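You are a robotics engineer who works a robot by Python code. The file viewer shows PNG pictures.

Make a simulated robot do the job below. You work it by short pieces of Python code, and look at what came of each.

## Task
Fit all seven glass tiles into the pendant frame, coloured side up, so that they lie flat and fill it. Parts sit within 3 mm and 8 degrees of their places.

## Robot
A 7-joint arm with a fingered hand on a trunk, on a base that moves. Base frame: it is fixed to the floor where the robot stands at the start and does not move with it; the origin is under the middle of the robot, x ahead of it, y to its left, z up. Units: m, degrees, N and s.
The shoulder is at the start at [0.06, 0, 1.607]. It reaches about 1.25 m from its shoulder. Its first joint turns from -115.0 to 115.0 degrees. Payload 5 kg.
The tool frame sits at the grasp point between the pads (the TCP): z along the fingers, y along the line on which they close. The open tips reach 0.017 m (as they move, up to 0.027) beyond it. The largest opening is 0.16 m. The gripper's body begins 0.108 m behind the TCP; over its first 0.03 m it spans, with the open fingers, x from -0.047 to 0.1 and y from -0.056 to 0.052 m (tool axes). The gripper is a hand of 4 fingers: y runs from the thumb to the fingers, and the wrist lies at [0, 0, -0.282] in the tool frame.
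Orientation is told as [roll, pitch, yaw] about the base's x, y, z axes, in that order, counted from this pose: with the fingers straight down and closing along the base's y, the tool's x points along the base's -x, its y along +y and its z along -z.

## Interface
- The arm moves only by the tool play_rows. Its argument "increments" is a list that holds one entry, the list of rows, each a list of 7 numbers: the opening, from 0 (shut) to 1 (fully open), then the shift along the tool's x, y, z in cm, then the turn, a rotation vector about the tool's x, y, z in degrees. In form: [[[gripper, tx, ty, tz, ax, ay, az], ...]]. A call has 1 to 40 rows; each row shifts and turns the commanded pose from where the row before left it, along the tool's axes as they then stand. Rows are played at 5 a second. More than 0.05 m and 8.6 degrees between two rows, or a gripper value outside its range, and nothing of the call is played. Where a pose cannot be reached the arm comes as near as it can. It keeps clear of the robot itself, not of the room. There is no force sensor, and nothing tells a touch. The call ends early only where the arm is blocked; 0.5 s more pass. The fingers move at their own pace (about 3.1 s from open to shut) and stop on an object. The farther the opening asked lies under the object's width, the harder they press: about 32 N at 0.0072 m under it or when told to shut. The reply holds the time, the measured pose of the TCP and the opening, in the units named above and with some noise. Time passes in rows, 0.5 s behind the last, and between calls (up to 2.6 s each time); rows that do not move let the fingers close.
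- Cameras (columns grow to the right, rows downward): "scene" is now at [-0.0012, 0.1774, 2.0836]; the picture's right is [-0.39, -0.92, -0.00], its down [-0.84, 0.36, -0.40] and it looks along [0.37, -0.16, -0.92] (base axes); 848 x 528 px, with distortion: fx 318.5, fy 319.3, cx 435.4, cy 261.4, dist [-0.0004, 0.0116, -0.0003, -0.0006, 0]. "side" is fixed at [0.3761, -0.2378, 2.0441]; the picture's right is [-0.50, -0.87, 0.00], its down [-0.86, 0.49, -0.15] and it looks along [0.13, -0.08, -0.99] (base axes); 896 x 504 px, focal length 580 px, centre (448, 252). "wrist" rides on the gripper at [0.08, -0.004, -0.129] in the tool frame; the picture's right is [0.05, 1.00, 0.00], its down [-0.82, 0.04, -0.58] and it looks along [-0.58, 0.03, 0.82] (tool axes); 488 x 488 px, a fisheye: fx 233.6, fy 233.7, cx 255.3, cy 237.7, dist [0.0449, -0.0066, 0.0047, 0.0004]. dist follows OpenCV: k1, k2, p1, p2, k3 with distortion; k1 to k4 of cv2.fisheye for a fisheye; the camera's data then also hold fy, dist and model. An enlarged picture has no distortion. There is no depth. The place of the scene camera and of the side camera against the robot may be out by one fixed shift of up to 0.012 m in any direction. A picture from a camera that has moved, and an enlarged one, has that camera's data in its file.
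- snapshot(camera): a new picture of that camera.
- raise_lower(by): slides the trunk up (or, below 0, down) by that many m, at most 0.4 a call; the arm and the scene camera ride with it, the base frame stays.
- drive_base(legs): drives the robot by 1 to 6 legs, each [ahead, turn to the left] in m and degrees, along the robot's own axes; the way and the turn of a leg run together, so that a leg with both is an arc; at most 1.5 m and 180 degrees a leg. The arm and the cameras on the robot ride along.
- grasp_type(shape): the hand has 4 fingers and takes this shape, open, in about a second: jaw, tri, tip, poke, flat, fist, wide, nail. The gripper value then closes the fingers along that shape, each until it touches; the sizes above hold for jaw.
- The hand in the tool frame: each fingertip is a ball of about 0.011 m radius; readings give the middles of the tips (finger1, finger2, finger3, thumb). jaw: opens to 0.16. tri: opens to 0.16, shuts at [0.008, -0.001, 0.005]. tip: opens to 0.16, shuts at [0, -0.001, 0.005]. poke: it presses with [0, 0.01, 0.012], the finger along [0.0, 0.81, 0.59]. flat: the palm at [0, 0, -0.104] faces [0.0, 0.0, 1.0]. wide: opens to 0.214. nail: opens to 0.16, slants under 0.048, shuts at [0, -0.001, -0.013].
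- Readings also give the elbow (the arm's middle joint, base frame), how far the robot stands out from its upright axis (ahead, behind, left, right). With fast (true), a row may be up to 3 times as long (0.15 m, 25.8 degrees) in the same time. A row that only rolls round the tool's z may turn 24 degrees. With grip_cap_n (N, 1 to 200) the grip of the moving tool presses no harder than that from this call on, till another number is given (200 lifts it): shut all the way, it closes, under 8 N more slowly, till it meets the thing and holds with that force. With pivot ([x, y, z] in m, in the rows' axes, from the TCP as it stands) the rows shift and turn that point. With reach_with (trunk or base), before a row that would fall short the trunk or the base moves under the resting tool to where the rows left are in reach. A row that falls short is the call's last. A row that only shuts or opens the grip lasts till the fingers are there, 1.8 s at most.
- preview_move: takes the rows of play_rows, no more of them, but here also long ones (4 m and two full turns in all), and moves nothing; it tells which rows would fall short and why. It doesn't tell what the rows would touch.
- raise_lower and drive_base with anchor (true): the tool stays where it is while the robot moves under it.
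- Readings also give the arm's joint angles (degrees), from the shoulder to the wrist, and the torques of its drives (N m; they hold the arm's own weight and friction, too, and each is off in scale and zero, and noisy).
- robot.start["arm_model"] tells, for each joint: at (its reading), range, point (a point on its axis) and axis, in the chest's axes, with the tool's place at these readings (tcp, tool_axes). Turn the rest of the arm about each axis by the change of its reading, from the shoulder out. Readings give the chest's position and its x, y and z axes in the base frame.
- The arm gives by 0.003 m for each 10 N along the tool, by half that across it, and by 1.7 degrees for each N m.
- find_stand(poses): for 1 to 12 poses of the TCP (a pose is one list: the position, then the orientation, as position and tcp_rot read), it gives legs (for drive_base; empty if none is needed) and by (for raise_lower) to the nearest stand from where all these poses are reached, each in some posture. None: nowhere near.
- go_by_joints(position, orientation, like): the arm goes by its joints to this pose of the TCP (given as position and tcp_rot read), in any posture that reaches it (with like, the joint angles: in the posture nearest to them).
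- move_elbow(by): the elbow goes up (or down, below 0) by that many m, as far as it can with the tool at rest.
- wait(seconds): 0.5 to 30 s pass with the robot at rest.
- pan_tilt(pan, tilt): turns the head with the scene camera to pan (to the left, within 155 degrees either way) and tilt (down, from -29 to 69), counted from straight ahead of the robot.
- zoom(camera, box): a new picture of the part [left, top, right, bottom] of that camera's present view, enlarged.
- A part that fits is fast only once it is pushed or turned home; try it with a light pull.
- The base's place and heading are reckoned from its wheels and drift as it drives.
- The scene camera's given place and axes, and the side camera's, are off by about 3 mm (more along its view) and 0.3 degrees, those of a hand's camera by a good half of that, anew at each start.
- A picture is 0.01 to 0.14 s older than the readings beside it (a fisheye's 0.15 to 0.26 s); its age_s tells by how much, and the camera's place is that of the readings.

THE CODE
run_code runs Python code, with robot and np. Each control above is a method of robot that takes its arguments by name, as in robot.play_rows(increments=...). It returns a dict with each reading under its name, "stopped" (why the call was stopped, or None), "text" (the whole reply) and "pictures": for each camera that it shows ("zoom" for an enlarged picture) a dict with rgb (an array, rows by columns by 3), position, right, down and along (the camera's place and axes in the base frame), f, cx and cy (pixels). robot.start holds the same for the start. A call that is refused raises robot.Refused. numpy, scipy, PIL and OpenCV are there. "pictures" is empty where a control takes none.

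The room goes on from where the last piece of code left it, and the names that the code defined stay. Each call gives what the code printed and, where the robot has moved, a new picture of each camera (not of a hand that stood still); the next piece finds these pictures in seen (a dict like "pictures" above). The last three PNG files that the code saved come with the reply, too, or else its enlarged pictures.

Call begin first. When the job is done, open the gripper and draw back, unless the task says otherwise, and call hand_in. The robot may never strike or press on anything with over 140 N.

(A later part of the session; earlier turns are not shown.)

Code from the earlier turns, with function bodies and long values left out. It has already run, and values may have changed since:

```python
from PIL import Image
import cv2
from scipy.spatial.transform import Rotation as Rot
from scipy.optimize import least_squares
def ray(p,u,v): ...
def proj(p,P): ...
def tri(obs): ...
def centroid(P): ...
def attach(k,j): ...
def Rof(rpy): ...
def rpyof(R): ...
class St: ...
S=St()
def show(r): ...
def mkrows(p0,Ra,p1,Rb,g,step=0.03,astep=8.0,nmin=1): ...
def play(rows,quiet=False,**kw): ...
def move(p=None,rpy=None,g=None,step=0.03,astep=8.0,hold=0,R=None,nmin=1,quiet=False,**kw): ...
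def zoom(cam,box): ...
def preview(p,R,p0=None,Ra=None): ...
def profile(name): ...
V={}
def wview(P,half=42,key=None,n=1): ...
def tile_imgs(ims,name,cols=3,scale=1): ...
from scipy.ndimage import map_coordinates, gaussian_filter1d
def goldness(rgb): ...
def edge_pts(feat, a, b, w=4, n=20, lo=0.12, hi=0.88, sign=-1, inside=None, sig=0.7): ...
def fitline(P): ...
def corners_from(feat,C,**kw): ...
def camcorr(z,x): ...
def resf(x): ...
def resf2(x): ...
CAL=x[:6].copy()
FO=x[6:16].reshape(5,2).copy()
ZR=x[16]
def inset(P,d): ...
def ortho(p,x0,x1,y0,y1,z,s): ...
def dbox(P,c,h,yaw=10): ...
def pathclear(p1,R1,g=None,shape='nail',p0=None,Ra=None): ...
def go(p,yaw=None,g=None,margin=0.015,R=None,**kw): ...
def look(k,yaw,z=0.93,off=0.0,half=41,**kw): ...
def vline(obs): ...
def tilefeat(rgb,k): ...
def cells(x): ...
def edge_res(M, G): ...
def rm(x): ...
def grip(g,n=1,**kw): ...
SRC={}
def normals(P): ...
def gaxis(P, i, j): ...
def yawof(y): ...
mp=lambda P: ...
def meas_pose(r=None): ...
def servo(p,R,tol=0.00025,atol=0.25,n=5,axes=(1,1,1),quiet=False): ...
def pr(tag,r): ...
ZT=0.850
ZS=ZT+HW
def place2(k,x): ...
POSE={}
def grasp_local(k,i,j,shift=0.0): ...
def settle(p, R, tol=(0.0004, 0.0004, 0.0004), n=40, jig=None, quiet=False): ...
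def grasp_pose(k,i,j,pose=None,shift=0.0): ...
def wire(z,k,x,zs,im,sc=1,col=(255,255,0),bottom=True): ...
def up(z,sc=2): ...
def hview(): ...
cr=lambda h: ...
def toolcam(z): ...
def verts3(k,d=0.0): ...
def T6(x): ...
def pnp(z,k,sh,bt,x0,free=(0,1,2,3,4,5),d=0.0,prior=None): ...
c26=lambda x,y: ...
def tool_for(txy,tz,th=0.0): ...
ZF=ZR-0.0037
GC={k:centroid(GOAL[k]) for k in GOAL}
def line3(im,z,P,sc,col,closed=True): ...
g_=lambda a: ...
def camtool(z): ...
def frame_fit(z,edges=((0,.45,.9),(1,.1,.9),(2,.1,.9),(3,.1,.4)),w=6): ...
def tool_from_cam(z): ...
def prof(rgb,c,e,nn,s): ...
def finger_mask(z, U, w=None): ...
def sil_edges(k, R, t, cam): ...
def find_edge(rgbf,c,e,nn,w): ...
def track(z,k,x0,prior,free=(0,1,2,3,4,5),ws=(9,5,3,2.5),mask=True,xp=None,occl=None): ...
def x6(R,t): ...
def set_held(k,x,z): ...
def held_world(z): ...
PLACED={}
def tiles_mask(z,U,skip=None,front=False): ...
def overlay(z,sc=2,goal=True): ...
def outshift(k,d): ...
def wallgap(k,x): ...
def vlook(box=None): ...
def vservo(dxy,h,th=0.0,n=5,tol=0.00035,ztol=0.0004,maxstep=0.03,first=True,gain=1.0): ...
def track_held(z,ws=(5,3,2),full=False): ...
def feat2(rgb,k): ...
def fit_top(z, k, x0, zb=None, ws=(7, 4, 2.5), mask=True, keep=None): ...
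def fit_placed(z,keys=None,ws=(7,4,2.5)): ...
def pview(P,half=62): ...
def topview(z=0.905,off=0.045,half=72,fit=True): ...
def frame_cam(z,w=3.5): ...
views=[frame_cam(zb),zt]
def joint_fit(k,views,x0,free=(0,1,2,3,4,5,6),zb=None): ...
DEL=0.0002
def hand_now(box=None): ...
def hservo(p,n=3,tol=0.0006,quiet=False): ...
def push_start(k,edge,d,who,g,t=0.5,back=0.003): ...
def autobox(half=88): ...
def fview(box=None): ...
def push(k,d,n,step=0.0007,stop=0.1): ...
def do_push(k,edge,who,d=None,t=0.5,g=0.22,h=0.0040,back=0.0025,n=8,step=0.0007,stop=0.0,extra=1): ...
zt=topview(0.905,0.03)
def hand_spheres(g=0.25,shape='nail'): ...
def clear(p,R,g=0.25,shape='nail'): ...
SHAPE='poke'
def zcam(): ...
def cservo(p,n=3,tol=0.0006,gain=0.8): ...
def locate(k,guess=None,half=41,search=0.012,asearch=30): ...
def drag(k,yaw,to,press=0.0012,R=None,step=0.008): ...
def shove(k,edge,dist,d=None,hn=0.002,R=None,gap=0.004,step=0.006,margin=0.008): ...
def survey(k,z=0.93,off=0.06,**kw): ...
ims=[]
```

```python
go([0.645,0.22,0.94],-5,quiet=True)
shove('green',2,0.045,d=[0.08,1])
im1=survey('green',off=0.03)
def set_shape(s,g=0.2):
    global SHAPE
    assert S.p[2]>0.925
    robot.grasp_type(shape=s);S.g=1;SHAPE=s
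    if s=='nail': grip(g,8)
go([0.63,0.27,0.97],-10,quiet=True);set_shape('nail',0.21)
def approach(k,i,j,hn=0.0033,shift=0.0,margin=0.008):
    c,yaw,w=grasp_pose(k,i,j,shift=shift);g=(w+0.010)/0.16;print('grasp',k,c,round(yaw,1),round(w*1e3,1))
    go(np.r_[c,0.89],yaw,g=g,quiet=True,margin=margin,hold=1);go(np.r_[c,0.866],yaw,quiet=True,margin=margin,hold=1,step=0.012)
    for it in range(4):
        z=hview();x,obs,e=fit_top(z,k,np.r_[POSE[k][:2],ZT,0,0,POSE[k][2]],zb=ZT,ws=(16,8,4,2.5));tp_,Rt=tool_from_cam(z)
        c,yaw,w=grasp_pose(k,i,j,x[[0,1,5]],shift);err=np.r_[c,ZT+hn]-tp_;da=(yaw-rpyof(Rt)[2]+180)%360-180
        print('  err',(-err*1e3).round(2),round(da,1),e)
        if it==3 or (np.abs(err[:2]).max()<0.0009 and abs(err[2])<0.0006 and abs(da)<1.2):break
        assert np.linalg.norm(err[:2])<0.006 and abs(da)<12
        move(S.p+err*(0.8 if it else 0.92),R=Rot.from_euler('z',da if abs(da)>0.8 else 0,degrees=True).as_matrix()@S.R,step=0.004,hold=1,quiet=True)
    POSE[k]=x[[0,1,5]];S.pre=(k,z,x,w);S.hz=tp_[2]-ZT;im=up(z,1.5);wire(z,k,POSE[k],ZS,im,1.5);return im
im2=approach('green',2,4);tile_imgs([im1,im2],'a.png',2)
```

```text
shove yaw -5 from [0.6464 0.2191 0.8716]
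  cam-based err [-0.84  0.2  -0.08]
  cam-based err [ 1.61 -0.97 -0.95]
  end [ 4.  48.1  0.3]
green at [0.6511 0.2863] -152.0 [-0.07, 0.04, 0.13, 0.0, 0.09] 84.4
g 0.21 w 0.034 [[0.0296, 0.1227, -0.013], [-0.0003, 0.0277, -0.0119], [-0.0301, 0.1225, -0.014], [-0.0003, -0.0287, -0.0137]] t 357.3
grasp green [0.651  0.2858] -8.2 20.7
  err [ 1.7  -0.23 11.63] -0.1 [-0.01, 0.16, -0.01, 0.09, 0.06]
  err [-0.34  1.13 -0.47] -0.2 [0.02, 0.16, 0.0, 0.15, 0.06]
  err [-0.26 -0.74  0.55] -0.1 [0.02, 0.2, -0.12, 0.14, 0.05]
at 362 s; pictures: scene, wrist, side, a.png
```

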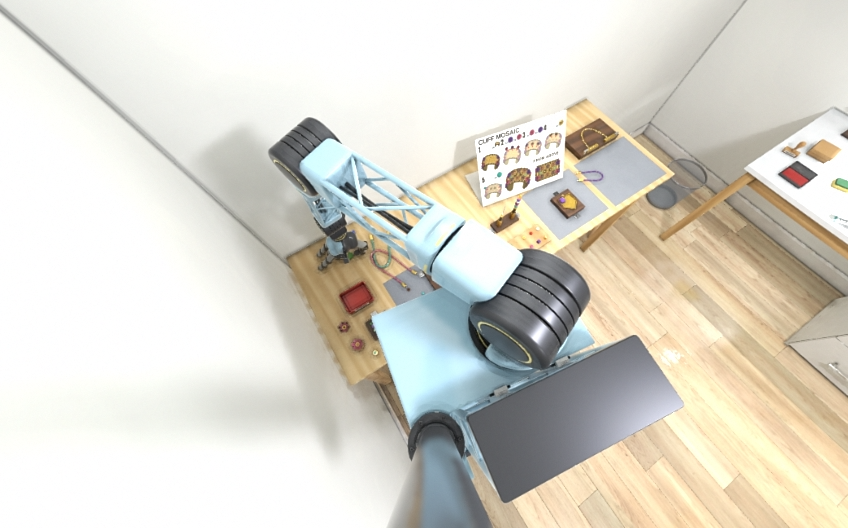

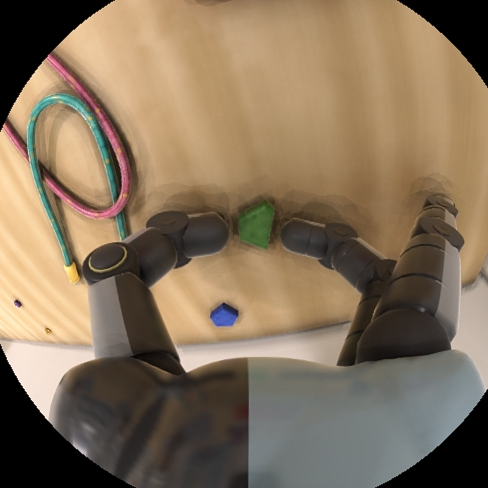

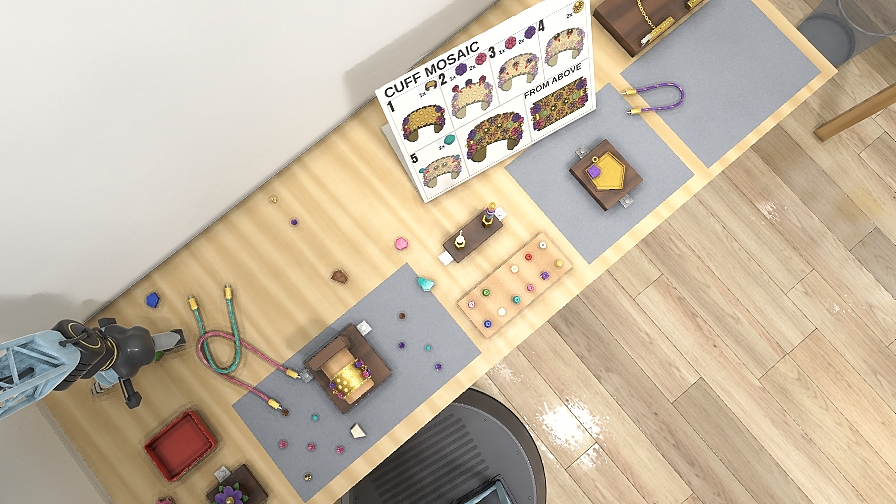

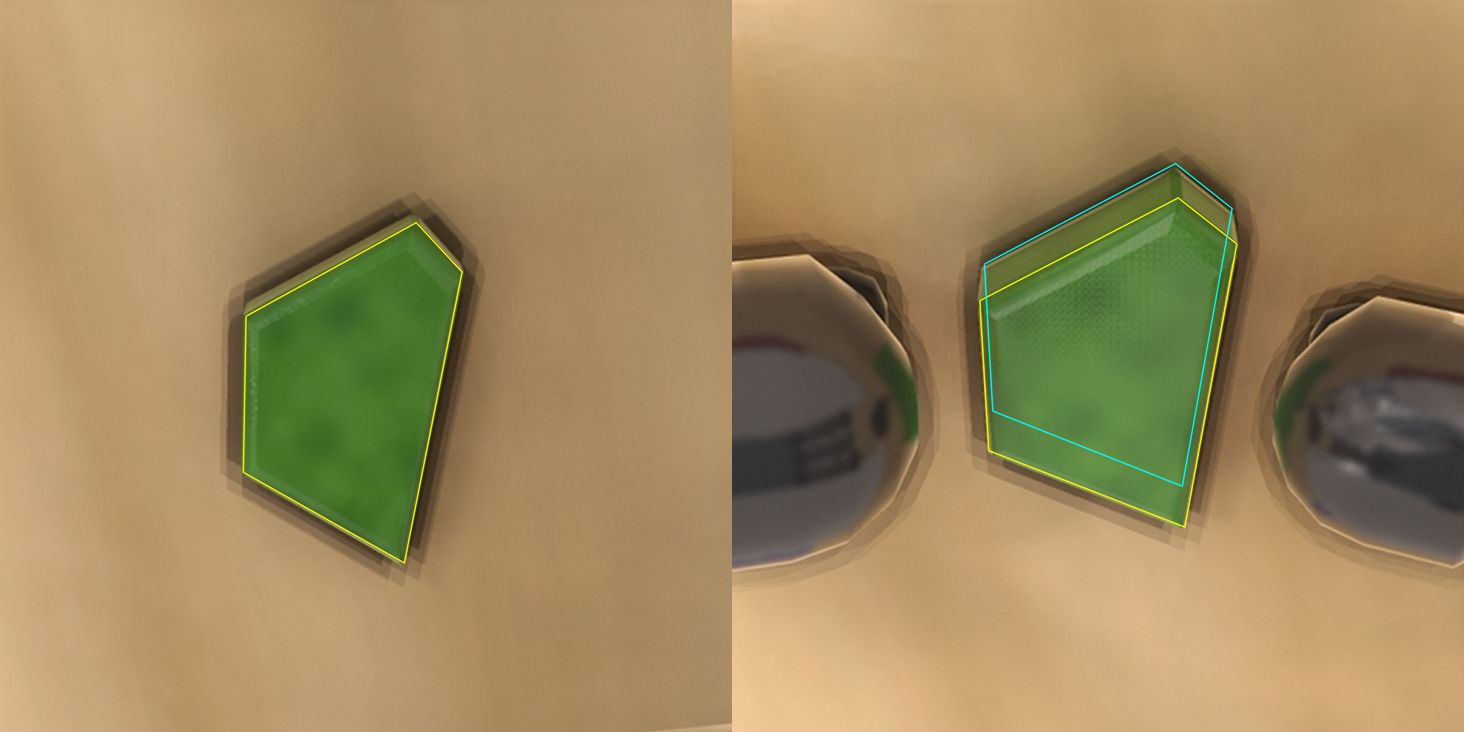

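```python
def pinch(cap=5):
    k,z,x,w=S.pre;set_held(k,x,z)
    grip((w+0.001)/0.16,2,grip_cap_n=cap);grip((w-0.004)/0.16,2);grip((w-0.009)/0.16,2);grip(max(0.02,(w-0.013)/0.16),2)
    h1=hview();move(S.p+[0,0,0.035],step=0.006,hold=2,quiet=True);h2=hview();robot.wait(seconds=3);h3=hview()
    for h in(h1,h2,h3):
        x,e=track_held(h,ws=(12,7,4,2.5),full=True);print('held',(S.held[2]*1e3).round(2),np.degrees(x[3:]).round(1),'q',round(e,2),len(h['obs']),'w',h['w'],'hz0',round(S.hz*1e3,2))
    S.h=h3;tile_imgs([h1['rgb'],h2['rgb'],overlay(h3,1)],'a.png',3,1.25)
pinch()
```

```text
g 0.13577710869830145 w 0.0217 [[0.03, 0.1206, -0.0102], [0.0001, 0.0215, -0.0117], [-0.0302, 0.1251, -0.0149], [0.0002, -0.0236, -0.0141]] t 363.9
g 0.10452710869830145 w 0.0167 [[0.0303, 0.1181, -0.0091], [0.0001, 0.0183, -0.0128], [-0.0298, 0.1214, -0.011], [0.0003, -0.0218, -0.014]] t 365.0
g 0.07327710869830145 w 0.014 [[0.0296, 0.1101, -0.0025], [0.0001, 0.0183, -0.0128], [-0.0295, 0.1093, -0.0044], [0.0005, -0.02, -0.0137]] t 366.3
g 0.04827710869830145 w 0.014 [[0.0307, 0.1089, -0.0022], [0.0001, 0.0183, -0.0128], [-0.03, 0.1069, -0.0001], [0.0005, -0.02, -0.0137]] t 366.9
held [-0.25  0.83  4.06] [   0.8    1.8 -151.5] q 0.06 89 w 0.014 hz0 3.85
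held [-0.67  1.21  4.67] [   2.6    3.2 -150.1] q 0.17 90 w 0.014 hz0 3.85
held [-0.84  1.17  4.95] [   2.4    3.  -150.2] q 0.19 89 w 0.014 hz0 3.85
at 373 s; pictures: scene, wrist, side, a.png
```

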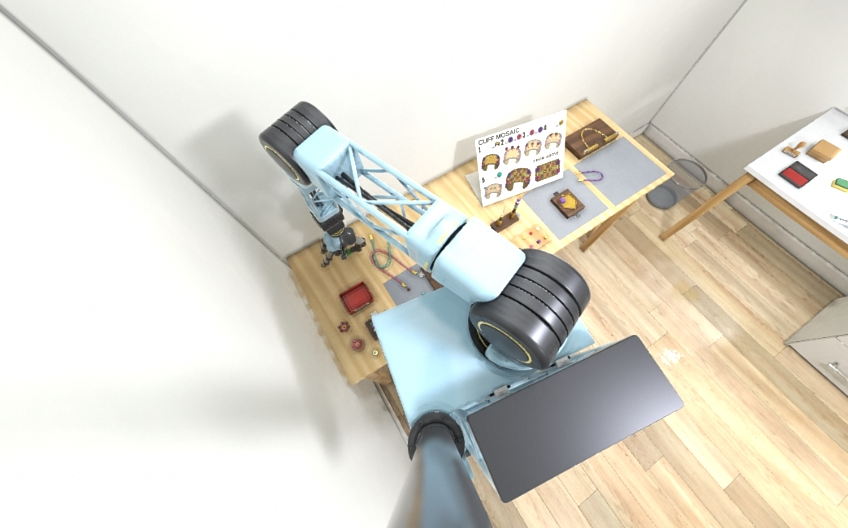

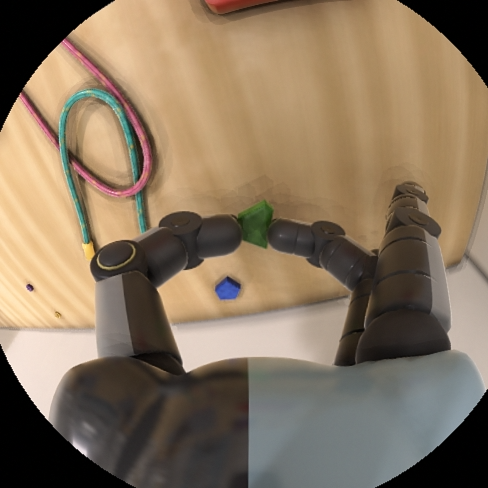

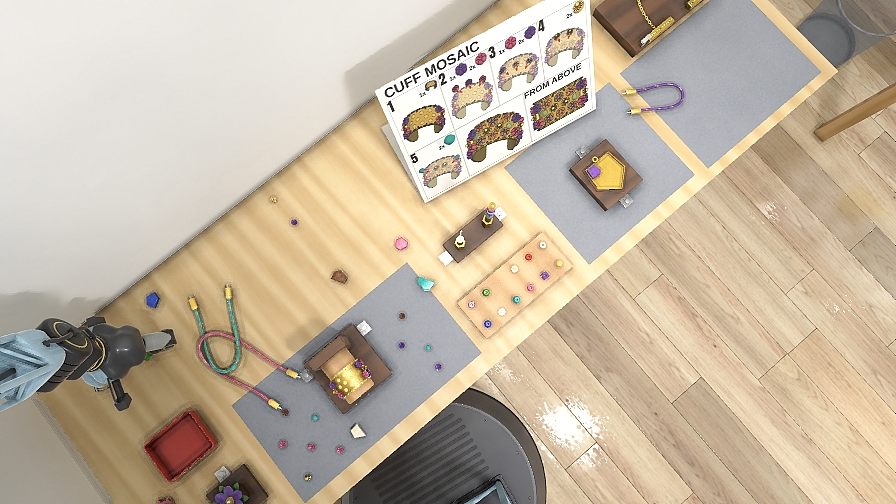

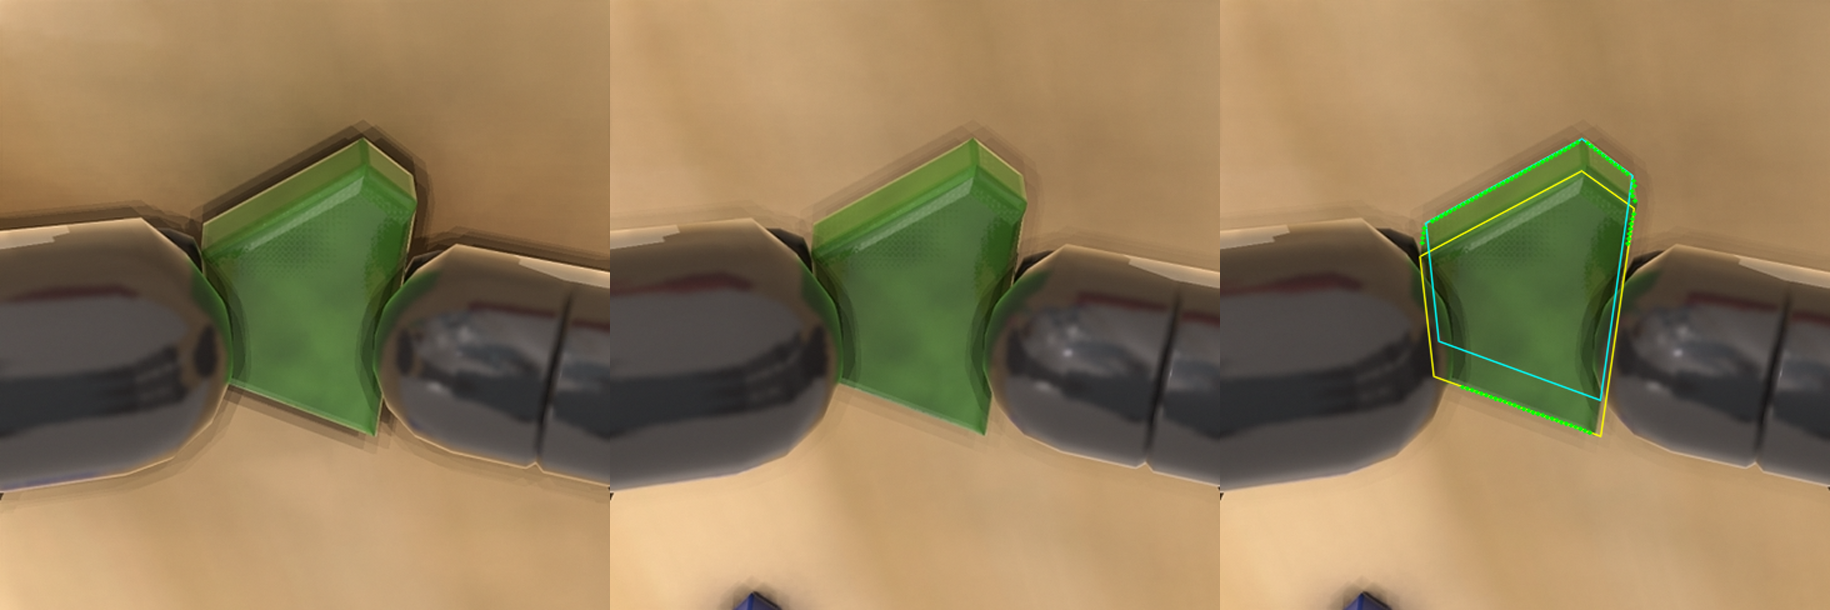

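```python
def track_held_top(z,ws=(8,4,2.5)):
    k=S.held[0];R,t=held_world(z);x0=x6(R,t);tp_,Rt=tool_from_cam(z);x0[3:5]=0
    x,obs,e=fit_top(z,k,x0,zb=tp_[2]-S.hz,ws=ws);set_held(k,x,z);z['obs']=obs;return x,e
def vlook(box=None):
    z=frame_cam(fview(box or fbox()));x,e=track_held_top(z);S.z=z;S.x=x;k=S.held[0]
    print('tile d',((x[:2]-GC[k])*1e3).round(2),'h',round((x[2]-ZF)*1e3,2),'th',round(np.degrees(x[5]),1),'gaps',wallgap(k,x),ngaps(k,x),'| hand',(S.held[2]*1e3).round(1),'w',z['w'],e,z['fq'][0],z['fq'][1])
    return x
def fbox():
    s=robot.snapshot(camera='wrist')['pictures']['wrist'];uv=np.vstack([proj(s,np.c_[FO,np.full(5,ZR)]),[[232,200],[278,252]]]);c=(uv.max(0)+uv.min(0))/2;h=max((uv.max(0)-uv.min(0)).max()/2+10,60)
    return [c[0]-h,c[1]-h,c[0]+h,c[1]+h]
def sep(A,B):
    return max(max(((B-A[i])@n).min() for i,n in enumerate(normals(A))),max(((A-B[i])@n).min() for i,n in enumerate(normals(B))))
def ngaps(k,x):
    A=inset(place2(k,x[[0,1,5]]),-DEL);o={}
    for q,y in PLACED.items():
        if q!=k:
            s=sep(A,inset(place2(q,y[[0,1,5]]),-DEL))
            if s<0.005:o[q]=round(float(s*1e3),2)
    return o
def vservo(dxy,h,th=0.0,n=5,tol=0.00035,ztol=0.0005,first=True,gain=0.75):
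    k=S.held[0]
    for i in range(n+1):
        x=vlook() if (i or first) else S.x
        e=np.r_[GC[k]+dxy,ZF+h]-x[:3];da=(th-x[5]+np.pi)%(2*np.pi)-np.pi
        if i==n or (np.abs(e[:2]).max()<tol and abs(e[2])<ztol and abs(da)<np.radians(0.8)): break
        assert np.linalg.norm(e)<0.035 and abs(da)<0.3
        if abs(da)<np.radians(0.5): da=0
        st=np.sign(e)*np.maximum(np.abs(e)*gain,np.abs(e)-0.0007)
        move(S.p+st,R=Rot.from_euler('z',da*0.9).as_matrix()@S.R,step=0.003,astep=3,hold=1,quiet=True)
    return x
def unwrap(y,lo): return (y-lo)%360+lo
def carry(dxy,yaw_now):
    k=S.held[0];p,R=tool_for(GC[k]+dxy,ZF+0.03);yf=unwrap(rpyof(R)[2],-300);print('place yaw',round(yf,1))
    go([min(S.p[0],0.62),S.p[1],1.03],step=0.025,quiet=True)
    W=[[0.48,-0.20,1.12],[0.42,-0.50,1.12],[0.47,-0.68,1.07]]
    for w,f in zip(W,(0.3,0.7,1.0)): go(w,yaw_now+(yf-yaw_now)*f,step=0.025,astep=7,quiet=True)
    go(p,R=R,step=0.02,hold=2,margin=0.008);S.yaw=yf
S.hz=0.0042;x,e=track_held_top(S.h);print(S.held[2],e)
carry(outshift('green',-0.001),-8)
vservo(outshift('green',-0.001),0.010,n=2,tol=0.0007,ztol=0.001)
Image.fromarray(overlay(S.z,2.2)).save('a.png')
```

```text
[-0.0002  0.0009  0.0042] [0.0, 0.01, None, -0.01, -0.1]
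place yaw -217.3
t 387.3 pos [0.4957, -0.7058, 0.9068] rot [0.0, 0.0, 142.7] w 0.0134 stop None | cmd [ 0.4963 -0.7071  0.9076] [  0.    0.  142.7]
tile d [0.81 3.08] h 29.19 th -2.5 gaps [3.17, 3.31] {} | hand [ 1.2 -1.2  4.2] w 0.0134 [-0.02, 0.0, None, None, None] [ 0  9 16 23  0] 0.08
tile d [ 1.63 -1.03] h 10.57 th -5.0 gaps [-0.06, -1.12] {} | hand [ 3.2 -0.7  4.2] w 0.0139 [-0.53, 0.02, -0.12, None, 0.02] [11 11 18 22  0] 0.11
tile d [ 0.28 -0.69] h 10.89 th 0.5 gaps [0.39, 0.14] {} | hand [3.6 0.3 4.2] w 0.0128 [-0.33, 0.01, -0.15, -0.48, -0.04] [ 8  9 19 23  0] 0.05
at 392 s; pictures: scene, wrist, side, a.png
```

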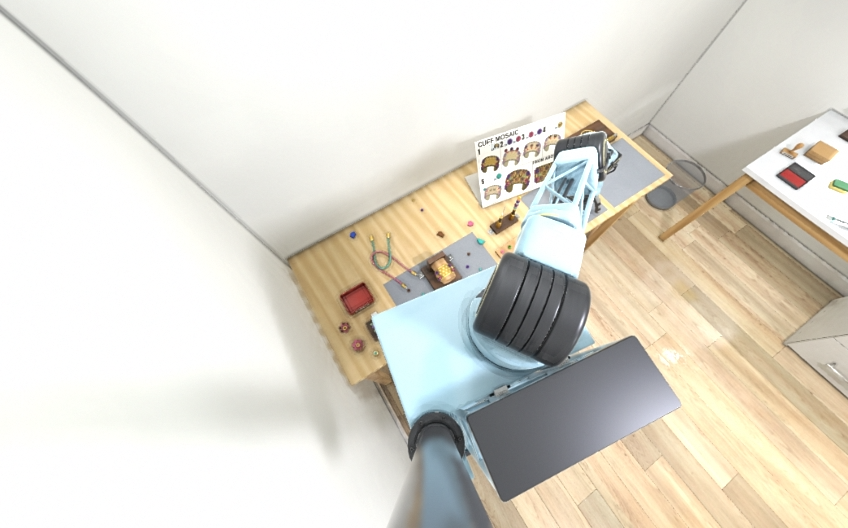

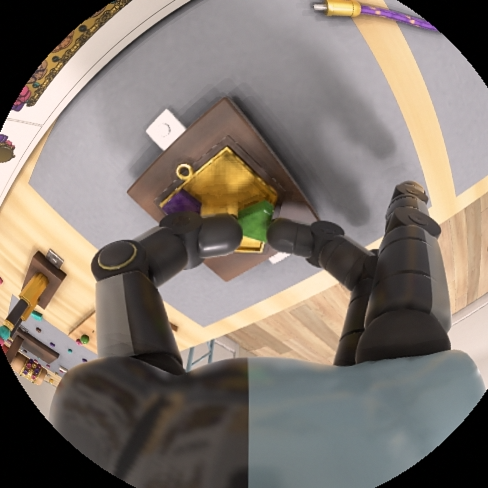

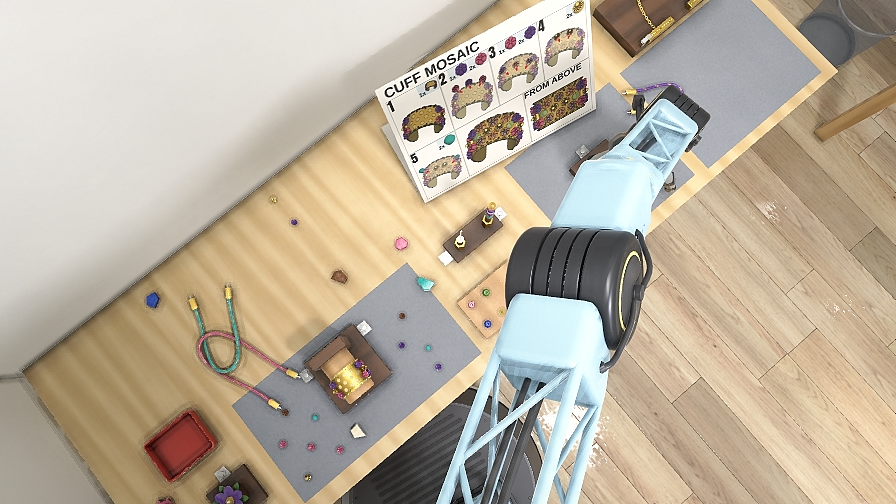

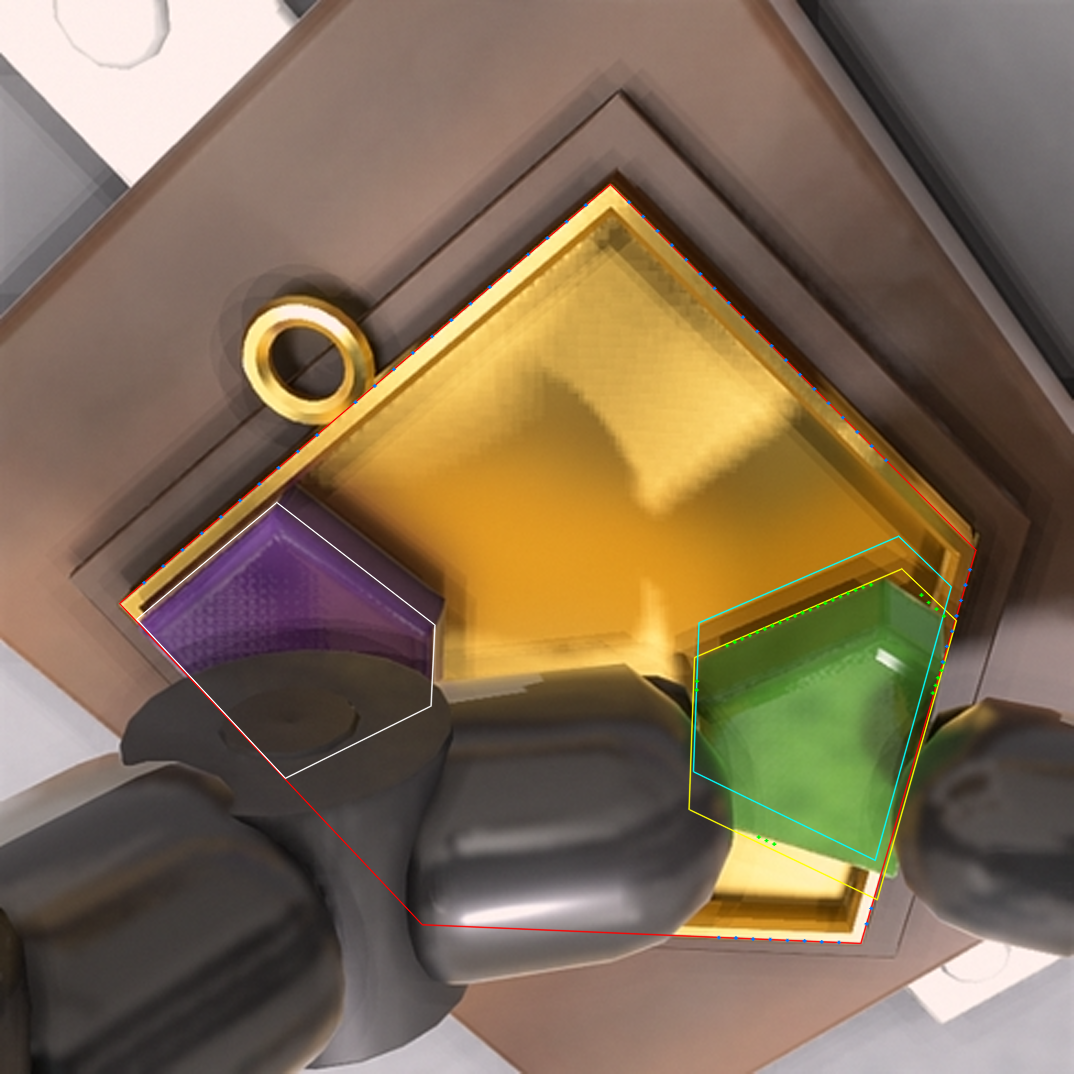

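```python
h=hview();print(h['w'],h['tips'])
Image.fromarray(cv2.resize(h['rgb'][80:380,110:390],None,fx=3.5,fy=3.5,interpolation=cv2.INTER_CUBIC)).save('a.png')
```

```text
0.0128 [[0.0296, 0.1051, 0.0002], [-0.0007, 0.0167, -0.0109], [-0.0304, 0.1001, 0.0026], [-0.0005, -0.02, -0.0128]]
at 392 s; pictures: scene, wrist, side, a.png
```

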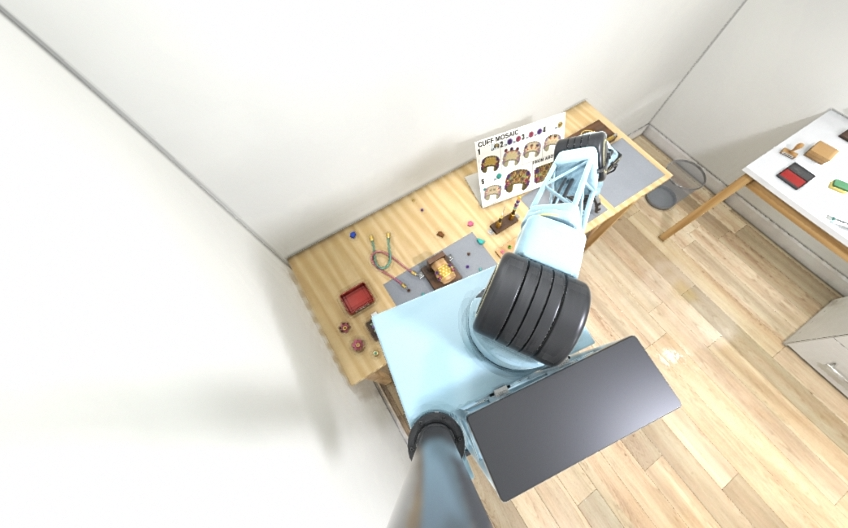

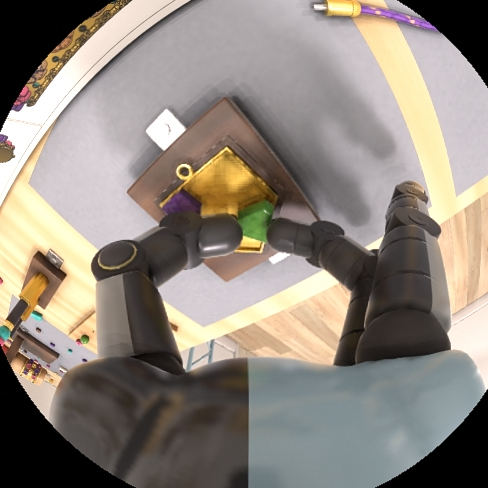

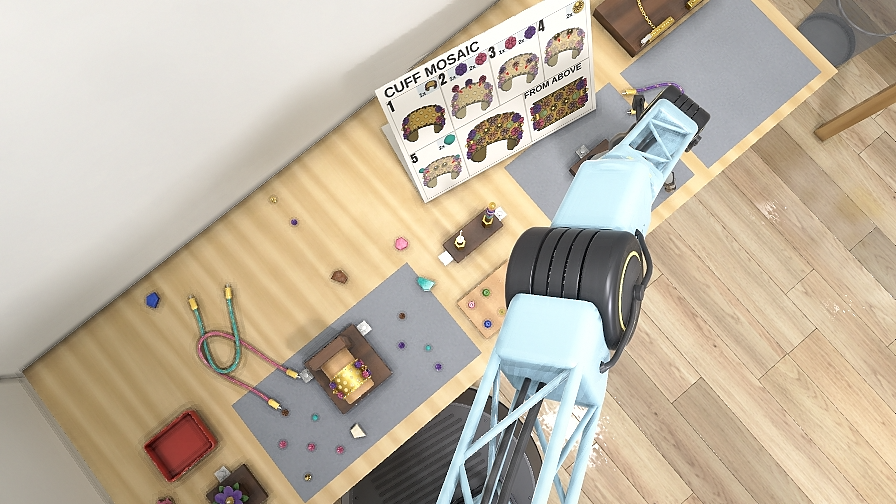

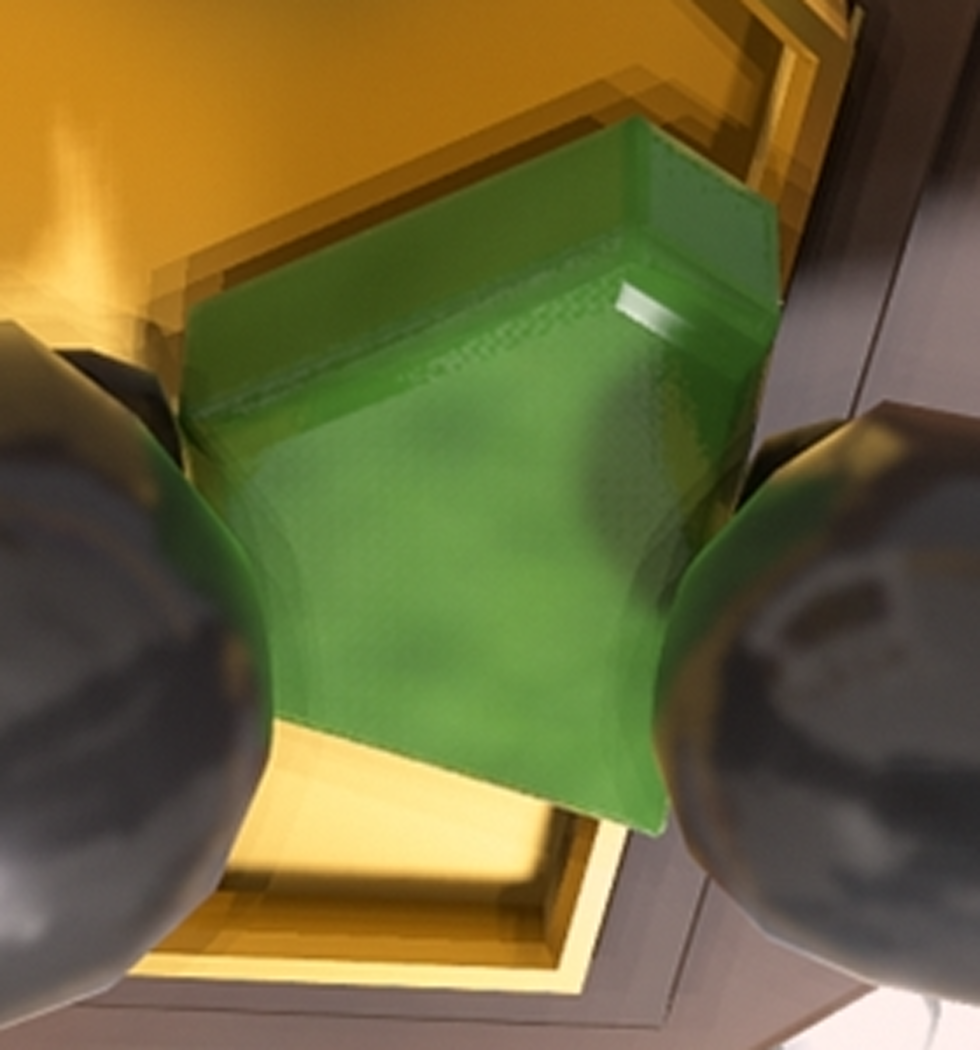

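```python
c35=lambda x,y:(110+(x+.5)/3.5-.5,80+(y+.5)/3.5-.5)
tp_,Rt=tool_from_cam(h);x0=np.r_[tp_-[0,0,0.004],0,0,0]
xg,r=pnp(h,'green',{1:c35(636,222),0:c35(780,313),2:c35(180,418),4:c35(667,832)},{1:c35(637,115),0:c35(777,207),2:c35(190,310)},x0,d=0.0002,prior=np.array([.01,.01,.001,1,1,1]))
set_held('green',xg,h);print(np.degrees(xg[3:]),(S.held[2]*1e3).round(2),r.round(1))
def held_report(z):
    R,t=held_world(z);Vb=verts3(S.held[0],DEL)[1]@R.T+t;x=x6(R,t)
    print('d',((x[:2]-GC[S.held[0]])*1e3).round(2),'tilt',np.degrees(x[3:]).round(1),'corner heights',((Vb[:,2]-ZF)*1e3).round(1),'gaps',wallgap(S.held[0],x),ngaps(S.held[0],x));return x
z=frame_cam(fview(fbox()));x=held_report(z);print(tool_from_cam(z)[0]-[0,0,ZF]);Image.fromarray(overlay(z,2.2)).save('a.png')
```

```text
[ -8.0385 -12.7096   6.2662] [-0.    1.06  8.27] [ 0.3  1.8 -0.4  1.6  0.7  1.6 -0.5  1.5 -0.3 -2.1 -1.  -2.6  1.1 -1.7 -0.  -0.  -2.1 -0.1 -0.1  0.1]
d [-3.59  1.96] tilt [ -7.9 -12.8   6.3] corner heights [ 9.  10.   7.   2.7  0.8] gaps [-1.67, 4.24] {}
[ 0.4924 -0.706   0.0137]
at 393 s; pictures: scene, wrist, side, a.png
```

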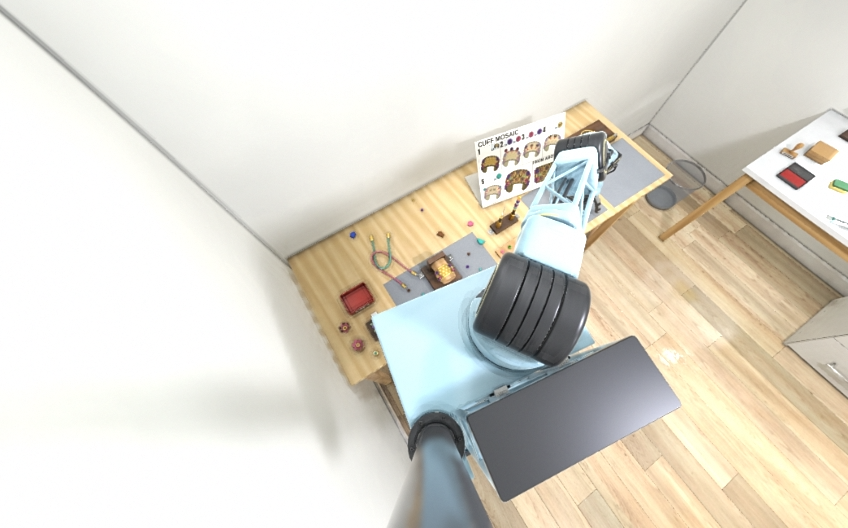

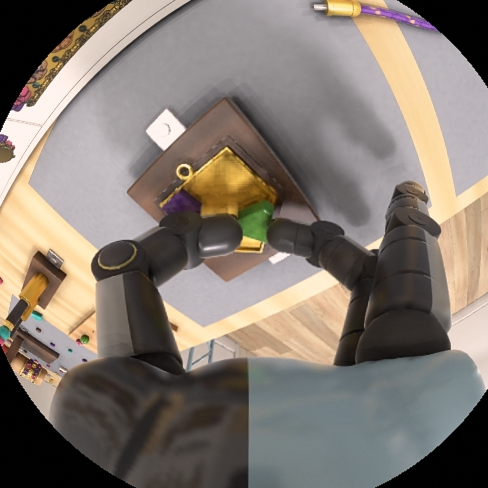

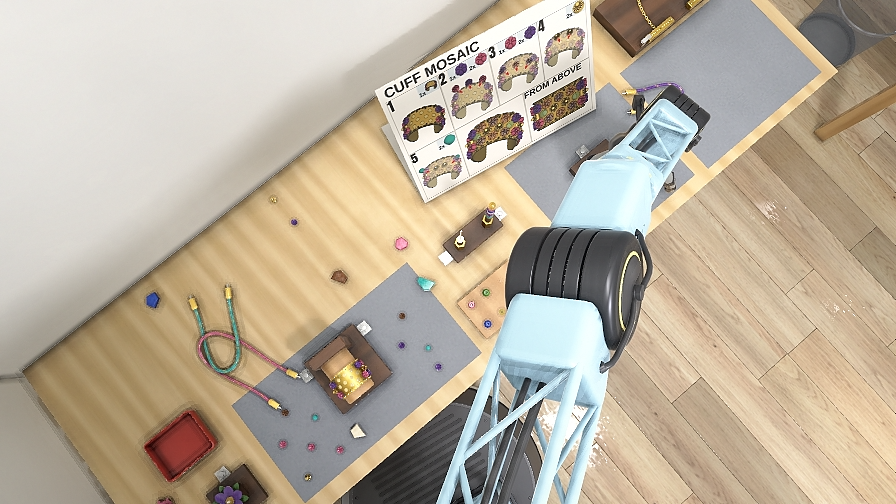

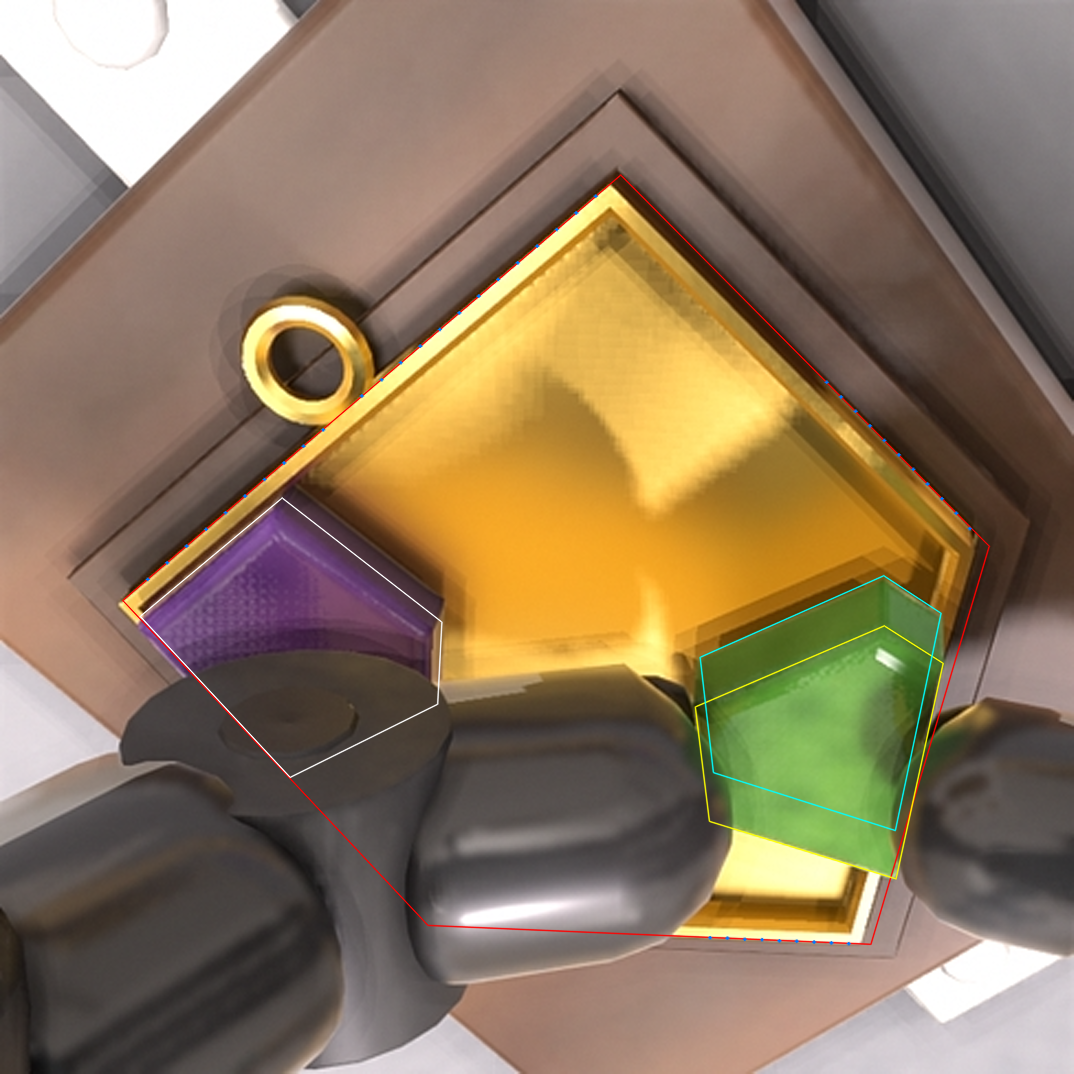

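```python
def frame_cam(z):
    a=z['rgb'].astype(float);f=np.log(np.maximum(a[...,1]+0.2*a[...,0]-0.6*a[...,2],0)+25)*100;x=np.zeros(6);PM=np.c_[inset(FO,0.00066),np.full(5,ZR)]
    def cam(y):
        o={k:v for k,v in z.items() if k not in('obs','fobs')};Q=Rot.from_rotvec(y[3:]).as_matrix();o['position']=z['position']+y[:3]
        for a in('right','down','along'):o[a]=Q@z[a]
        return o
    ts=np.linspace(.05,.95,24);I0=np.repeat(np.arange(5),24);NN=np.c_[normals(FO)[I0],np.zeros(120)]
    M=np.vstack([PM[i]+ts[:,None]*(PM[(i+1)%5]-PM[i]) for i in range(5)])
    def samp(c,Q): return map_coordinates(f,proj(c,Q.reshape(-1,3))[:,::-1].T,order=1,mode='nearest').reshape(Q.shape[:-1])
    def ridge(c,Q,N):
        o=samp(c,Q+N*0.00105);i=samp(c,Q-N*0.00098);m=(samp(c,Q+N*0.0003)+samp(c,Q-N*0.0003))/2;o2=samp(c,Q+N*0.0032)
        return np.tanh((m-o)/40)+np.tanh((m-i)/20)+0.7*np.tanh((m-o2)/40)
    ok=~finger_mask(z,proj(z,M))
    G=np.stack(np.meshgrid(*[np.arange(-3.6,3.61,0.2)*1e-3]*2),-1).reshape(-1,2);G=np.c_[G,np.zeros(len(G))]
    sc=ridge(z,M[ok][None]-G[:,None],NN[ok][None]).mean(1);x[:3]=G[np.argmax(sc)]
    for ww in(0.0007,0.0005,0.0004):
        zc=cam(x);uv=proj(zc,M);ok=~finger_mask(z,uv)&~tiles_mask(zc,proj(zc,M-NN*0.0006))&(uv.min(1)>6)&(uv.max(1)<481)
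        ds=np.arange(-0.002,0.002001,0.00004);T=np.c_[-NN[:,1],NN[:,0],NN[:,2]]
        pr=np.mean([samp(zc,M[:,None]+T[:,None]*t+ds[None,:,None]*NN[:,None]) for t in(-.0005,0,.0005)],0);pr=np.exp(pr/100)
        g=np.gradient(gaussian_filter1d(pr,2.5,axis=1),axis=1);obs=[]
        for j in np.where(ok)[0]:
            for sg,c0 in((-1,0.00066),(1,-0.00066)):
                idx=np.where(np.abs(ds-c0)<=ww)[0];i=np.argmax(g[j,idx]*sg)
                if 0<i<len(idx)-1 and g[j,idx[i]]*sg>0.8: obs.append(np.r_[I0[j],c0,proj(zc,M[j]+NN[j]*ds[idx[i]])[0]])
        obs=np.array(obs);I=obs[:,0].astype(int);N=normals(FO);Dd=np.array([ray(z,*q) for q in obs[:,2:]])
        def res(y):
            d=Dd@Rot.from_rotvec(y[3:]).as_matrix().T;c=z['position']+y[:3];p=c+d*((ZR-c[2])/d[:,2])[:,None]
            r=(((p[:,:2]-PM[I,:2])*N[I]).sum(1)-obs[:,1])*1e3;s=0.08
            return np.r_[np.sign(r)*s*np.sqrt(np.log1p((r/s)**2))/0.15,y[:3]/np.array([.002,.002,.0004]),y[3:]/0.001]
        s=least_squares(res,x,x_scale=1e-3);x=s.x
    o=cam(x);o['fobs']=obs[:,1:];o['raw']=z;o['fq']=(np.bincount(I,minlength=5),round(float(np.median(np.abs(s.fun[:len(I)]))*.15),2),(x[:3]*1e3).round(2),round(sc.max(),2));return o
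for v in views+[zt]: print(v['fq'][2],frame_cam(v['raw'])['fq'])
x0=np.r_[tp_-[0,0,0.0045],0,0,0]
xg,r=pnp(h,'green',{1:c35(636,222),0:c35(780,313),2:c35(180,418),4:c35(667,832)},{1:c35(637,115),0:c35(777,207),2:c35(190,310)},x0,free=(0,1,3,4,5),d=0.0001)
set_held('green',xg,h);print(np.degrees(xg[3:]),(S.held[2]*1e3).round(2),r.round(1))
z=frame_cam(z['raw']);print(z['fq']);x=held_report(z);Image.fromarray(overlay(z,2.2)).save('a.png')
```

```text
[ 0.02 -0.01  0.  ] (array([48, 39, 41, 20,  4]), 0.05, array([0., 0., 0.]), np.float64(2.14))
[-1.93 -1.75  0.63] (array([32, 48, 48, 32, 24]), 0.02, array([-1.9 , -1.79,  0.72]), np.float64(2.12))
[-0.48 -1.66  0.52] (array([20, 41, 38, 32, 24]), 0.02, array([-0.37, -1.67,  0.59]), np.float64(2.13))
[ 0.35 -0.23  0.06] (array([33, 18, 35, 31, 46]), 0.02, array([ 0.42, -0.17,  0.18]), np.float64(1.99))
[-0.54  0.6   0.29] (array([48, 42, 18, 28, 34]), 0.02, array([-0.55,  0.62,  0.37]), np.float64(2.22))
[-0.84  0.37  0.45] (array([21, 21, 36,  0, 19]), 0.02, array([-1.78,  0.23,  0.74]), np.float64(1.34))
[-1.27 -0.22  0.12] (array([48, 35, 23, 12, 42]), 0.02, array([-1.33, -0.17,  0.19]), np.float64(2.01))
[ -8.9122 -13.4025   6.5093] [2.3  0.93 4.49] [ 0.5  2.6  0.6  2.3 -1.7  2.4  0.7  2.5  0.3 -3.1  0.4 -3.6 -0.8 -2.5]
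(array([16,  8, 23, 29,  0]), 0.02, array([-0.58, -1.44,  0.33]), np.float64(1.64))
d [-1.09 -0.65] tilt [ -8.8 -13.5   6.5] corner heights [14.5 15.6 12.2  7.7  5.8] gaps [-2.15, 1.1] {}
at 393 s; pictures: a.png
```

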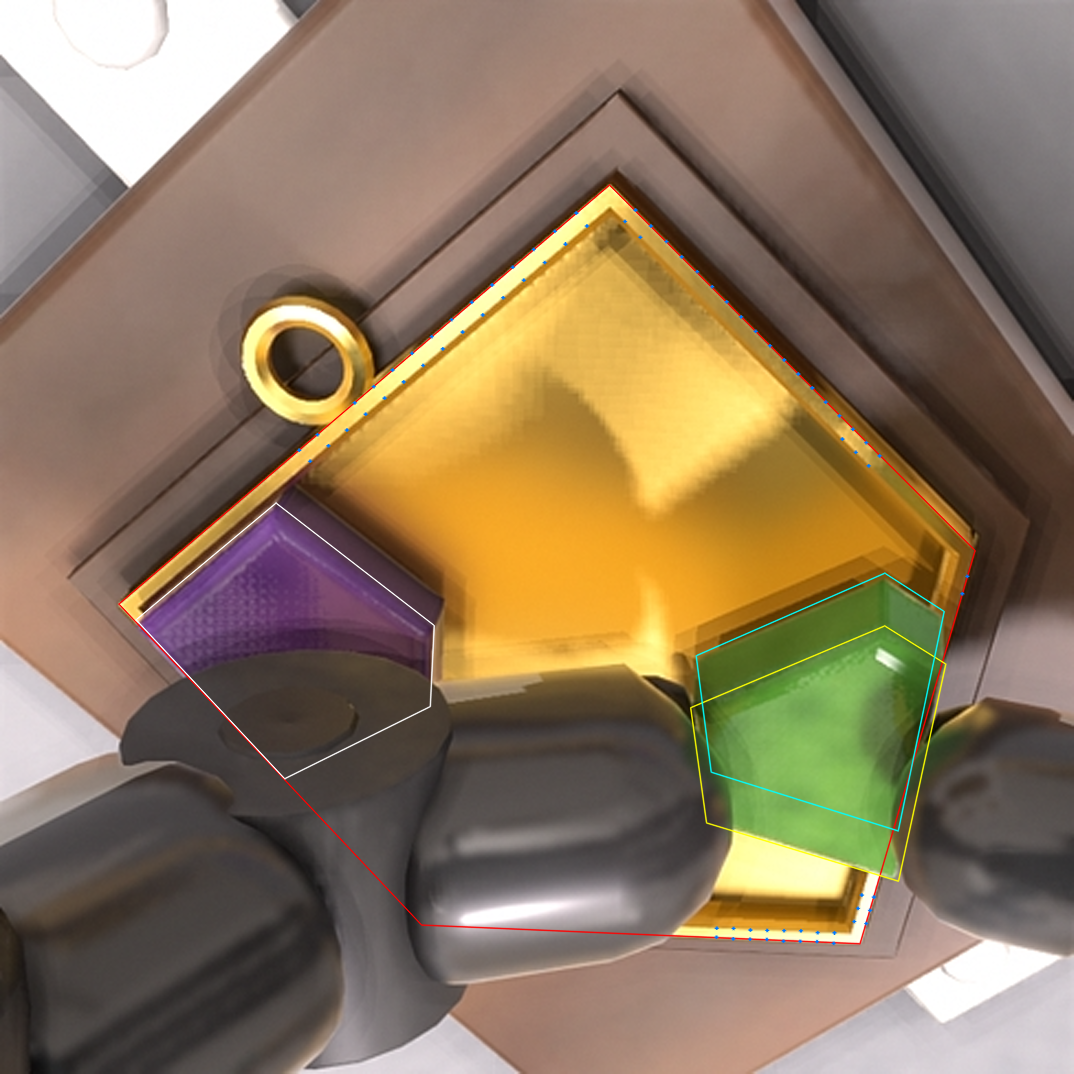

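```python
d=GC['green']+outshift('green',-0.003)-x[:2]
move(S.p+np.r_[d,0],R=Rot.from_euler('z',-6,degrees=True).as_matrix()@S.R,step=0.003,astep=2,hold=1,quiet=True)
ims=[]
for hh in(0.009,0.0065,0.005):
    z=frame_cam(fview(fbox()));tp_,Rt=tool_from_cam(z);x=held_report(z)
    d=GC['green']+outshift('green',-0.003)-x[:2]
    move(S.p+np.r_[d*0.6,ZF+hh-tp_[2]],step=0.0015,hold=1,quiet=True)
    z=frame_cam(fview(fbox()));print('hand h',round((tool_from_cam(z)[0][2]-ZF)*1e3,2),z['w'],z['fq']);ims.append(overlay(z,1.3))
tile_imgs(ims,'a.png',3)
```

```text
d [0.24 3.09] tilt [-10.2 -12.6   0.7] corner heights [12.5 13.5 10.1  5.6  3.7] gaps [3.21, 4.23] {}
hand h 10.66 0.0128 (array([28,  7, 14, 28,  0]), 0.02, array([-1.53, -1.53,  0.8 ]), np.float64(1.58))
d [0.72 3.76] tilt [-10.  -12.5   0.6] corner heights [10.6 11.7  8.4  3.9  2. ] gaps [4.06, 4.73] {}
hand h 6.83 0.0124 (array([38,  2, 24, 28,  0]), 0.02, array([-0.94, -1.64,  0.7 ]), np.float64(1.85))
d [0.57 2.51] tilt [-10.1 -12.5   0.6] corner heights [ 6.2  7.2  3.9 -0.6 -2.5] gaps [3.01, 3.57] {}
hand h 3.77 0.0123 (array([42,  0, 19, 29,  0]), 0.02, array([-1.14,  0.79, -0.33]), np.float64(1.54))
at 400 s; pictures: scene, wrist, side, a.png
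```

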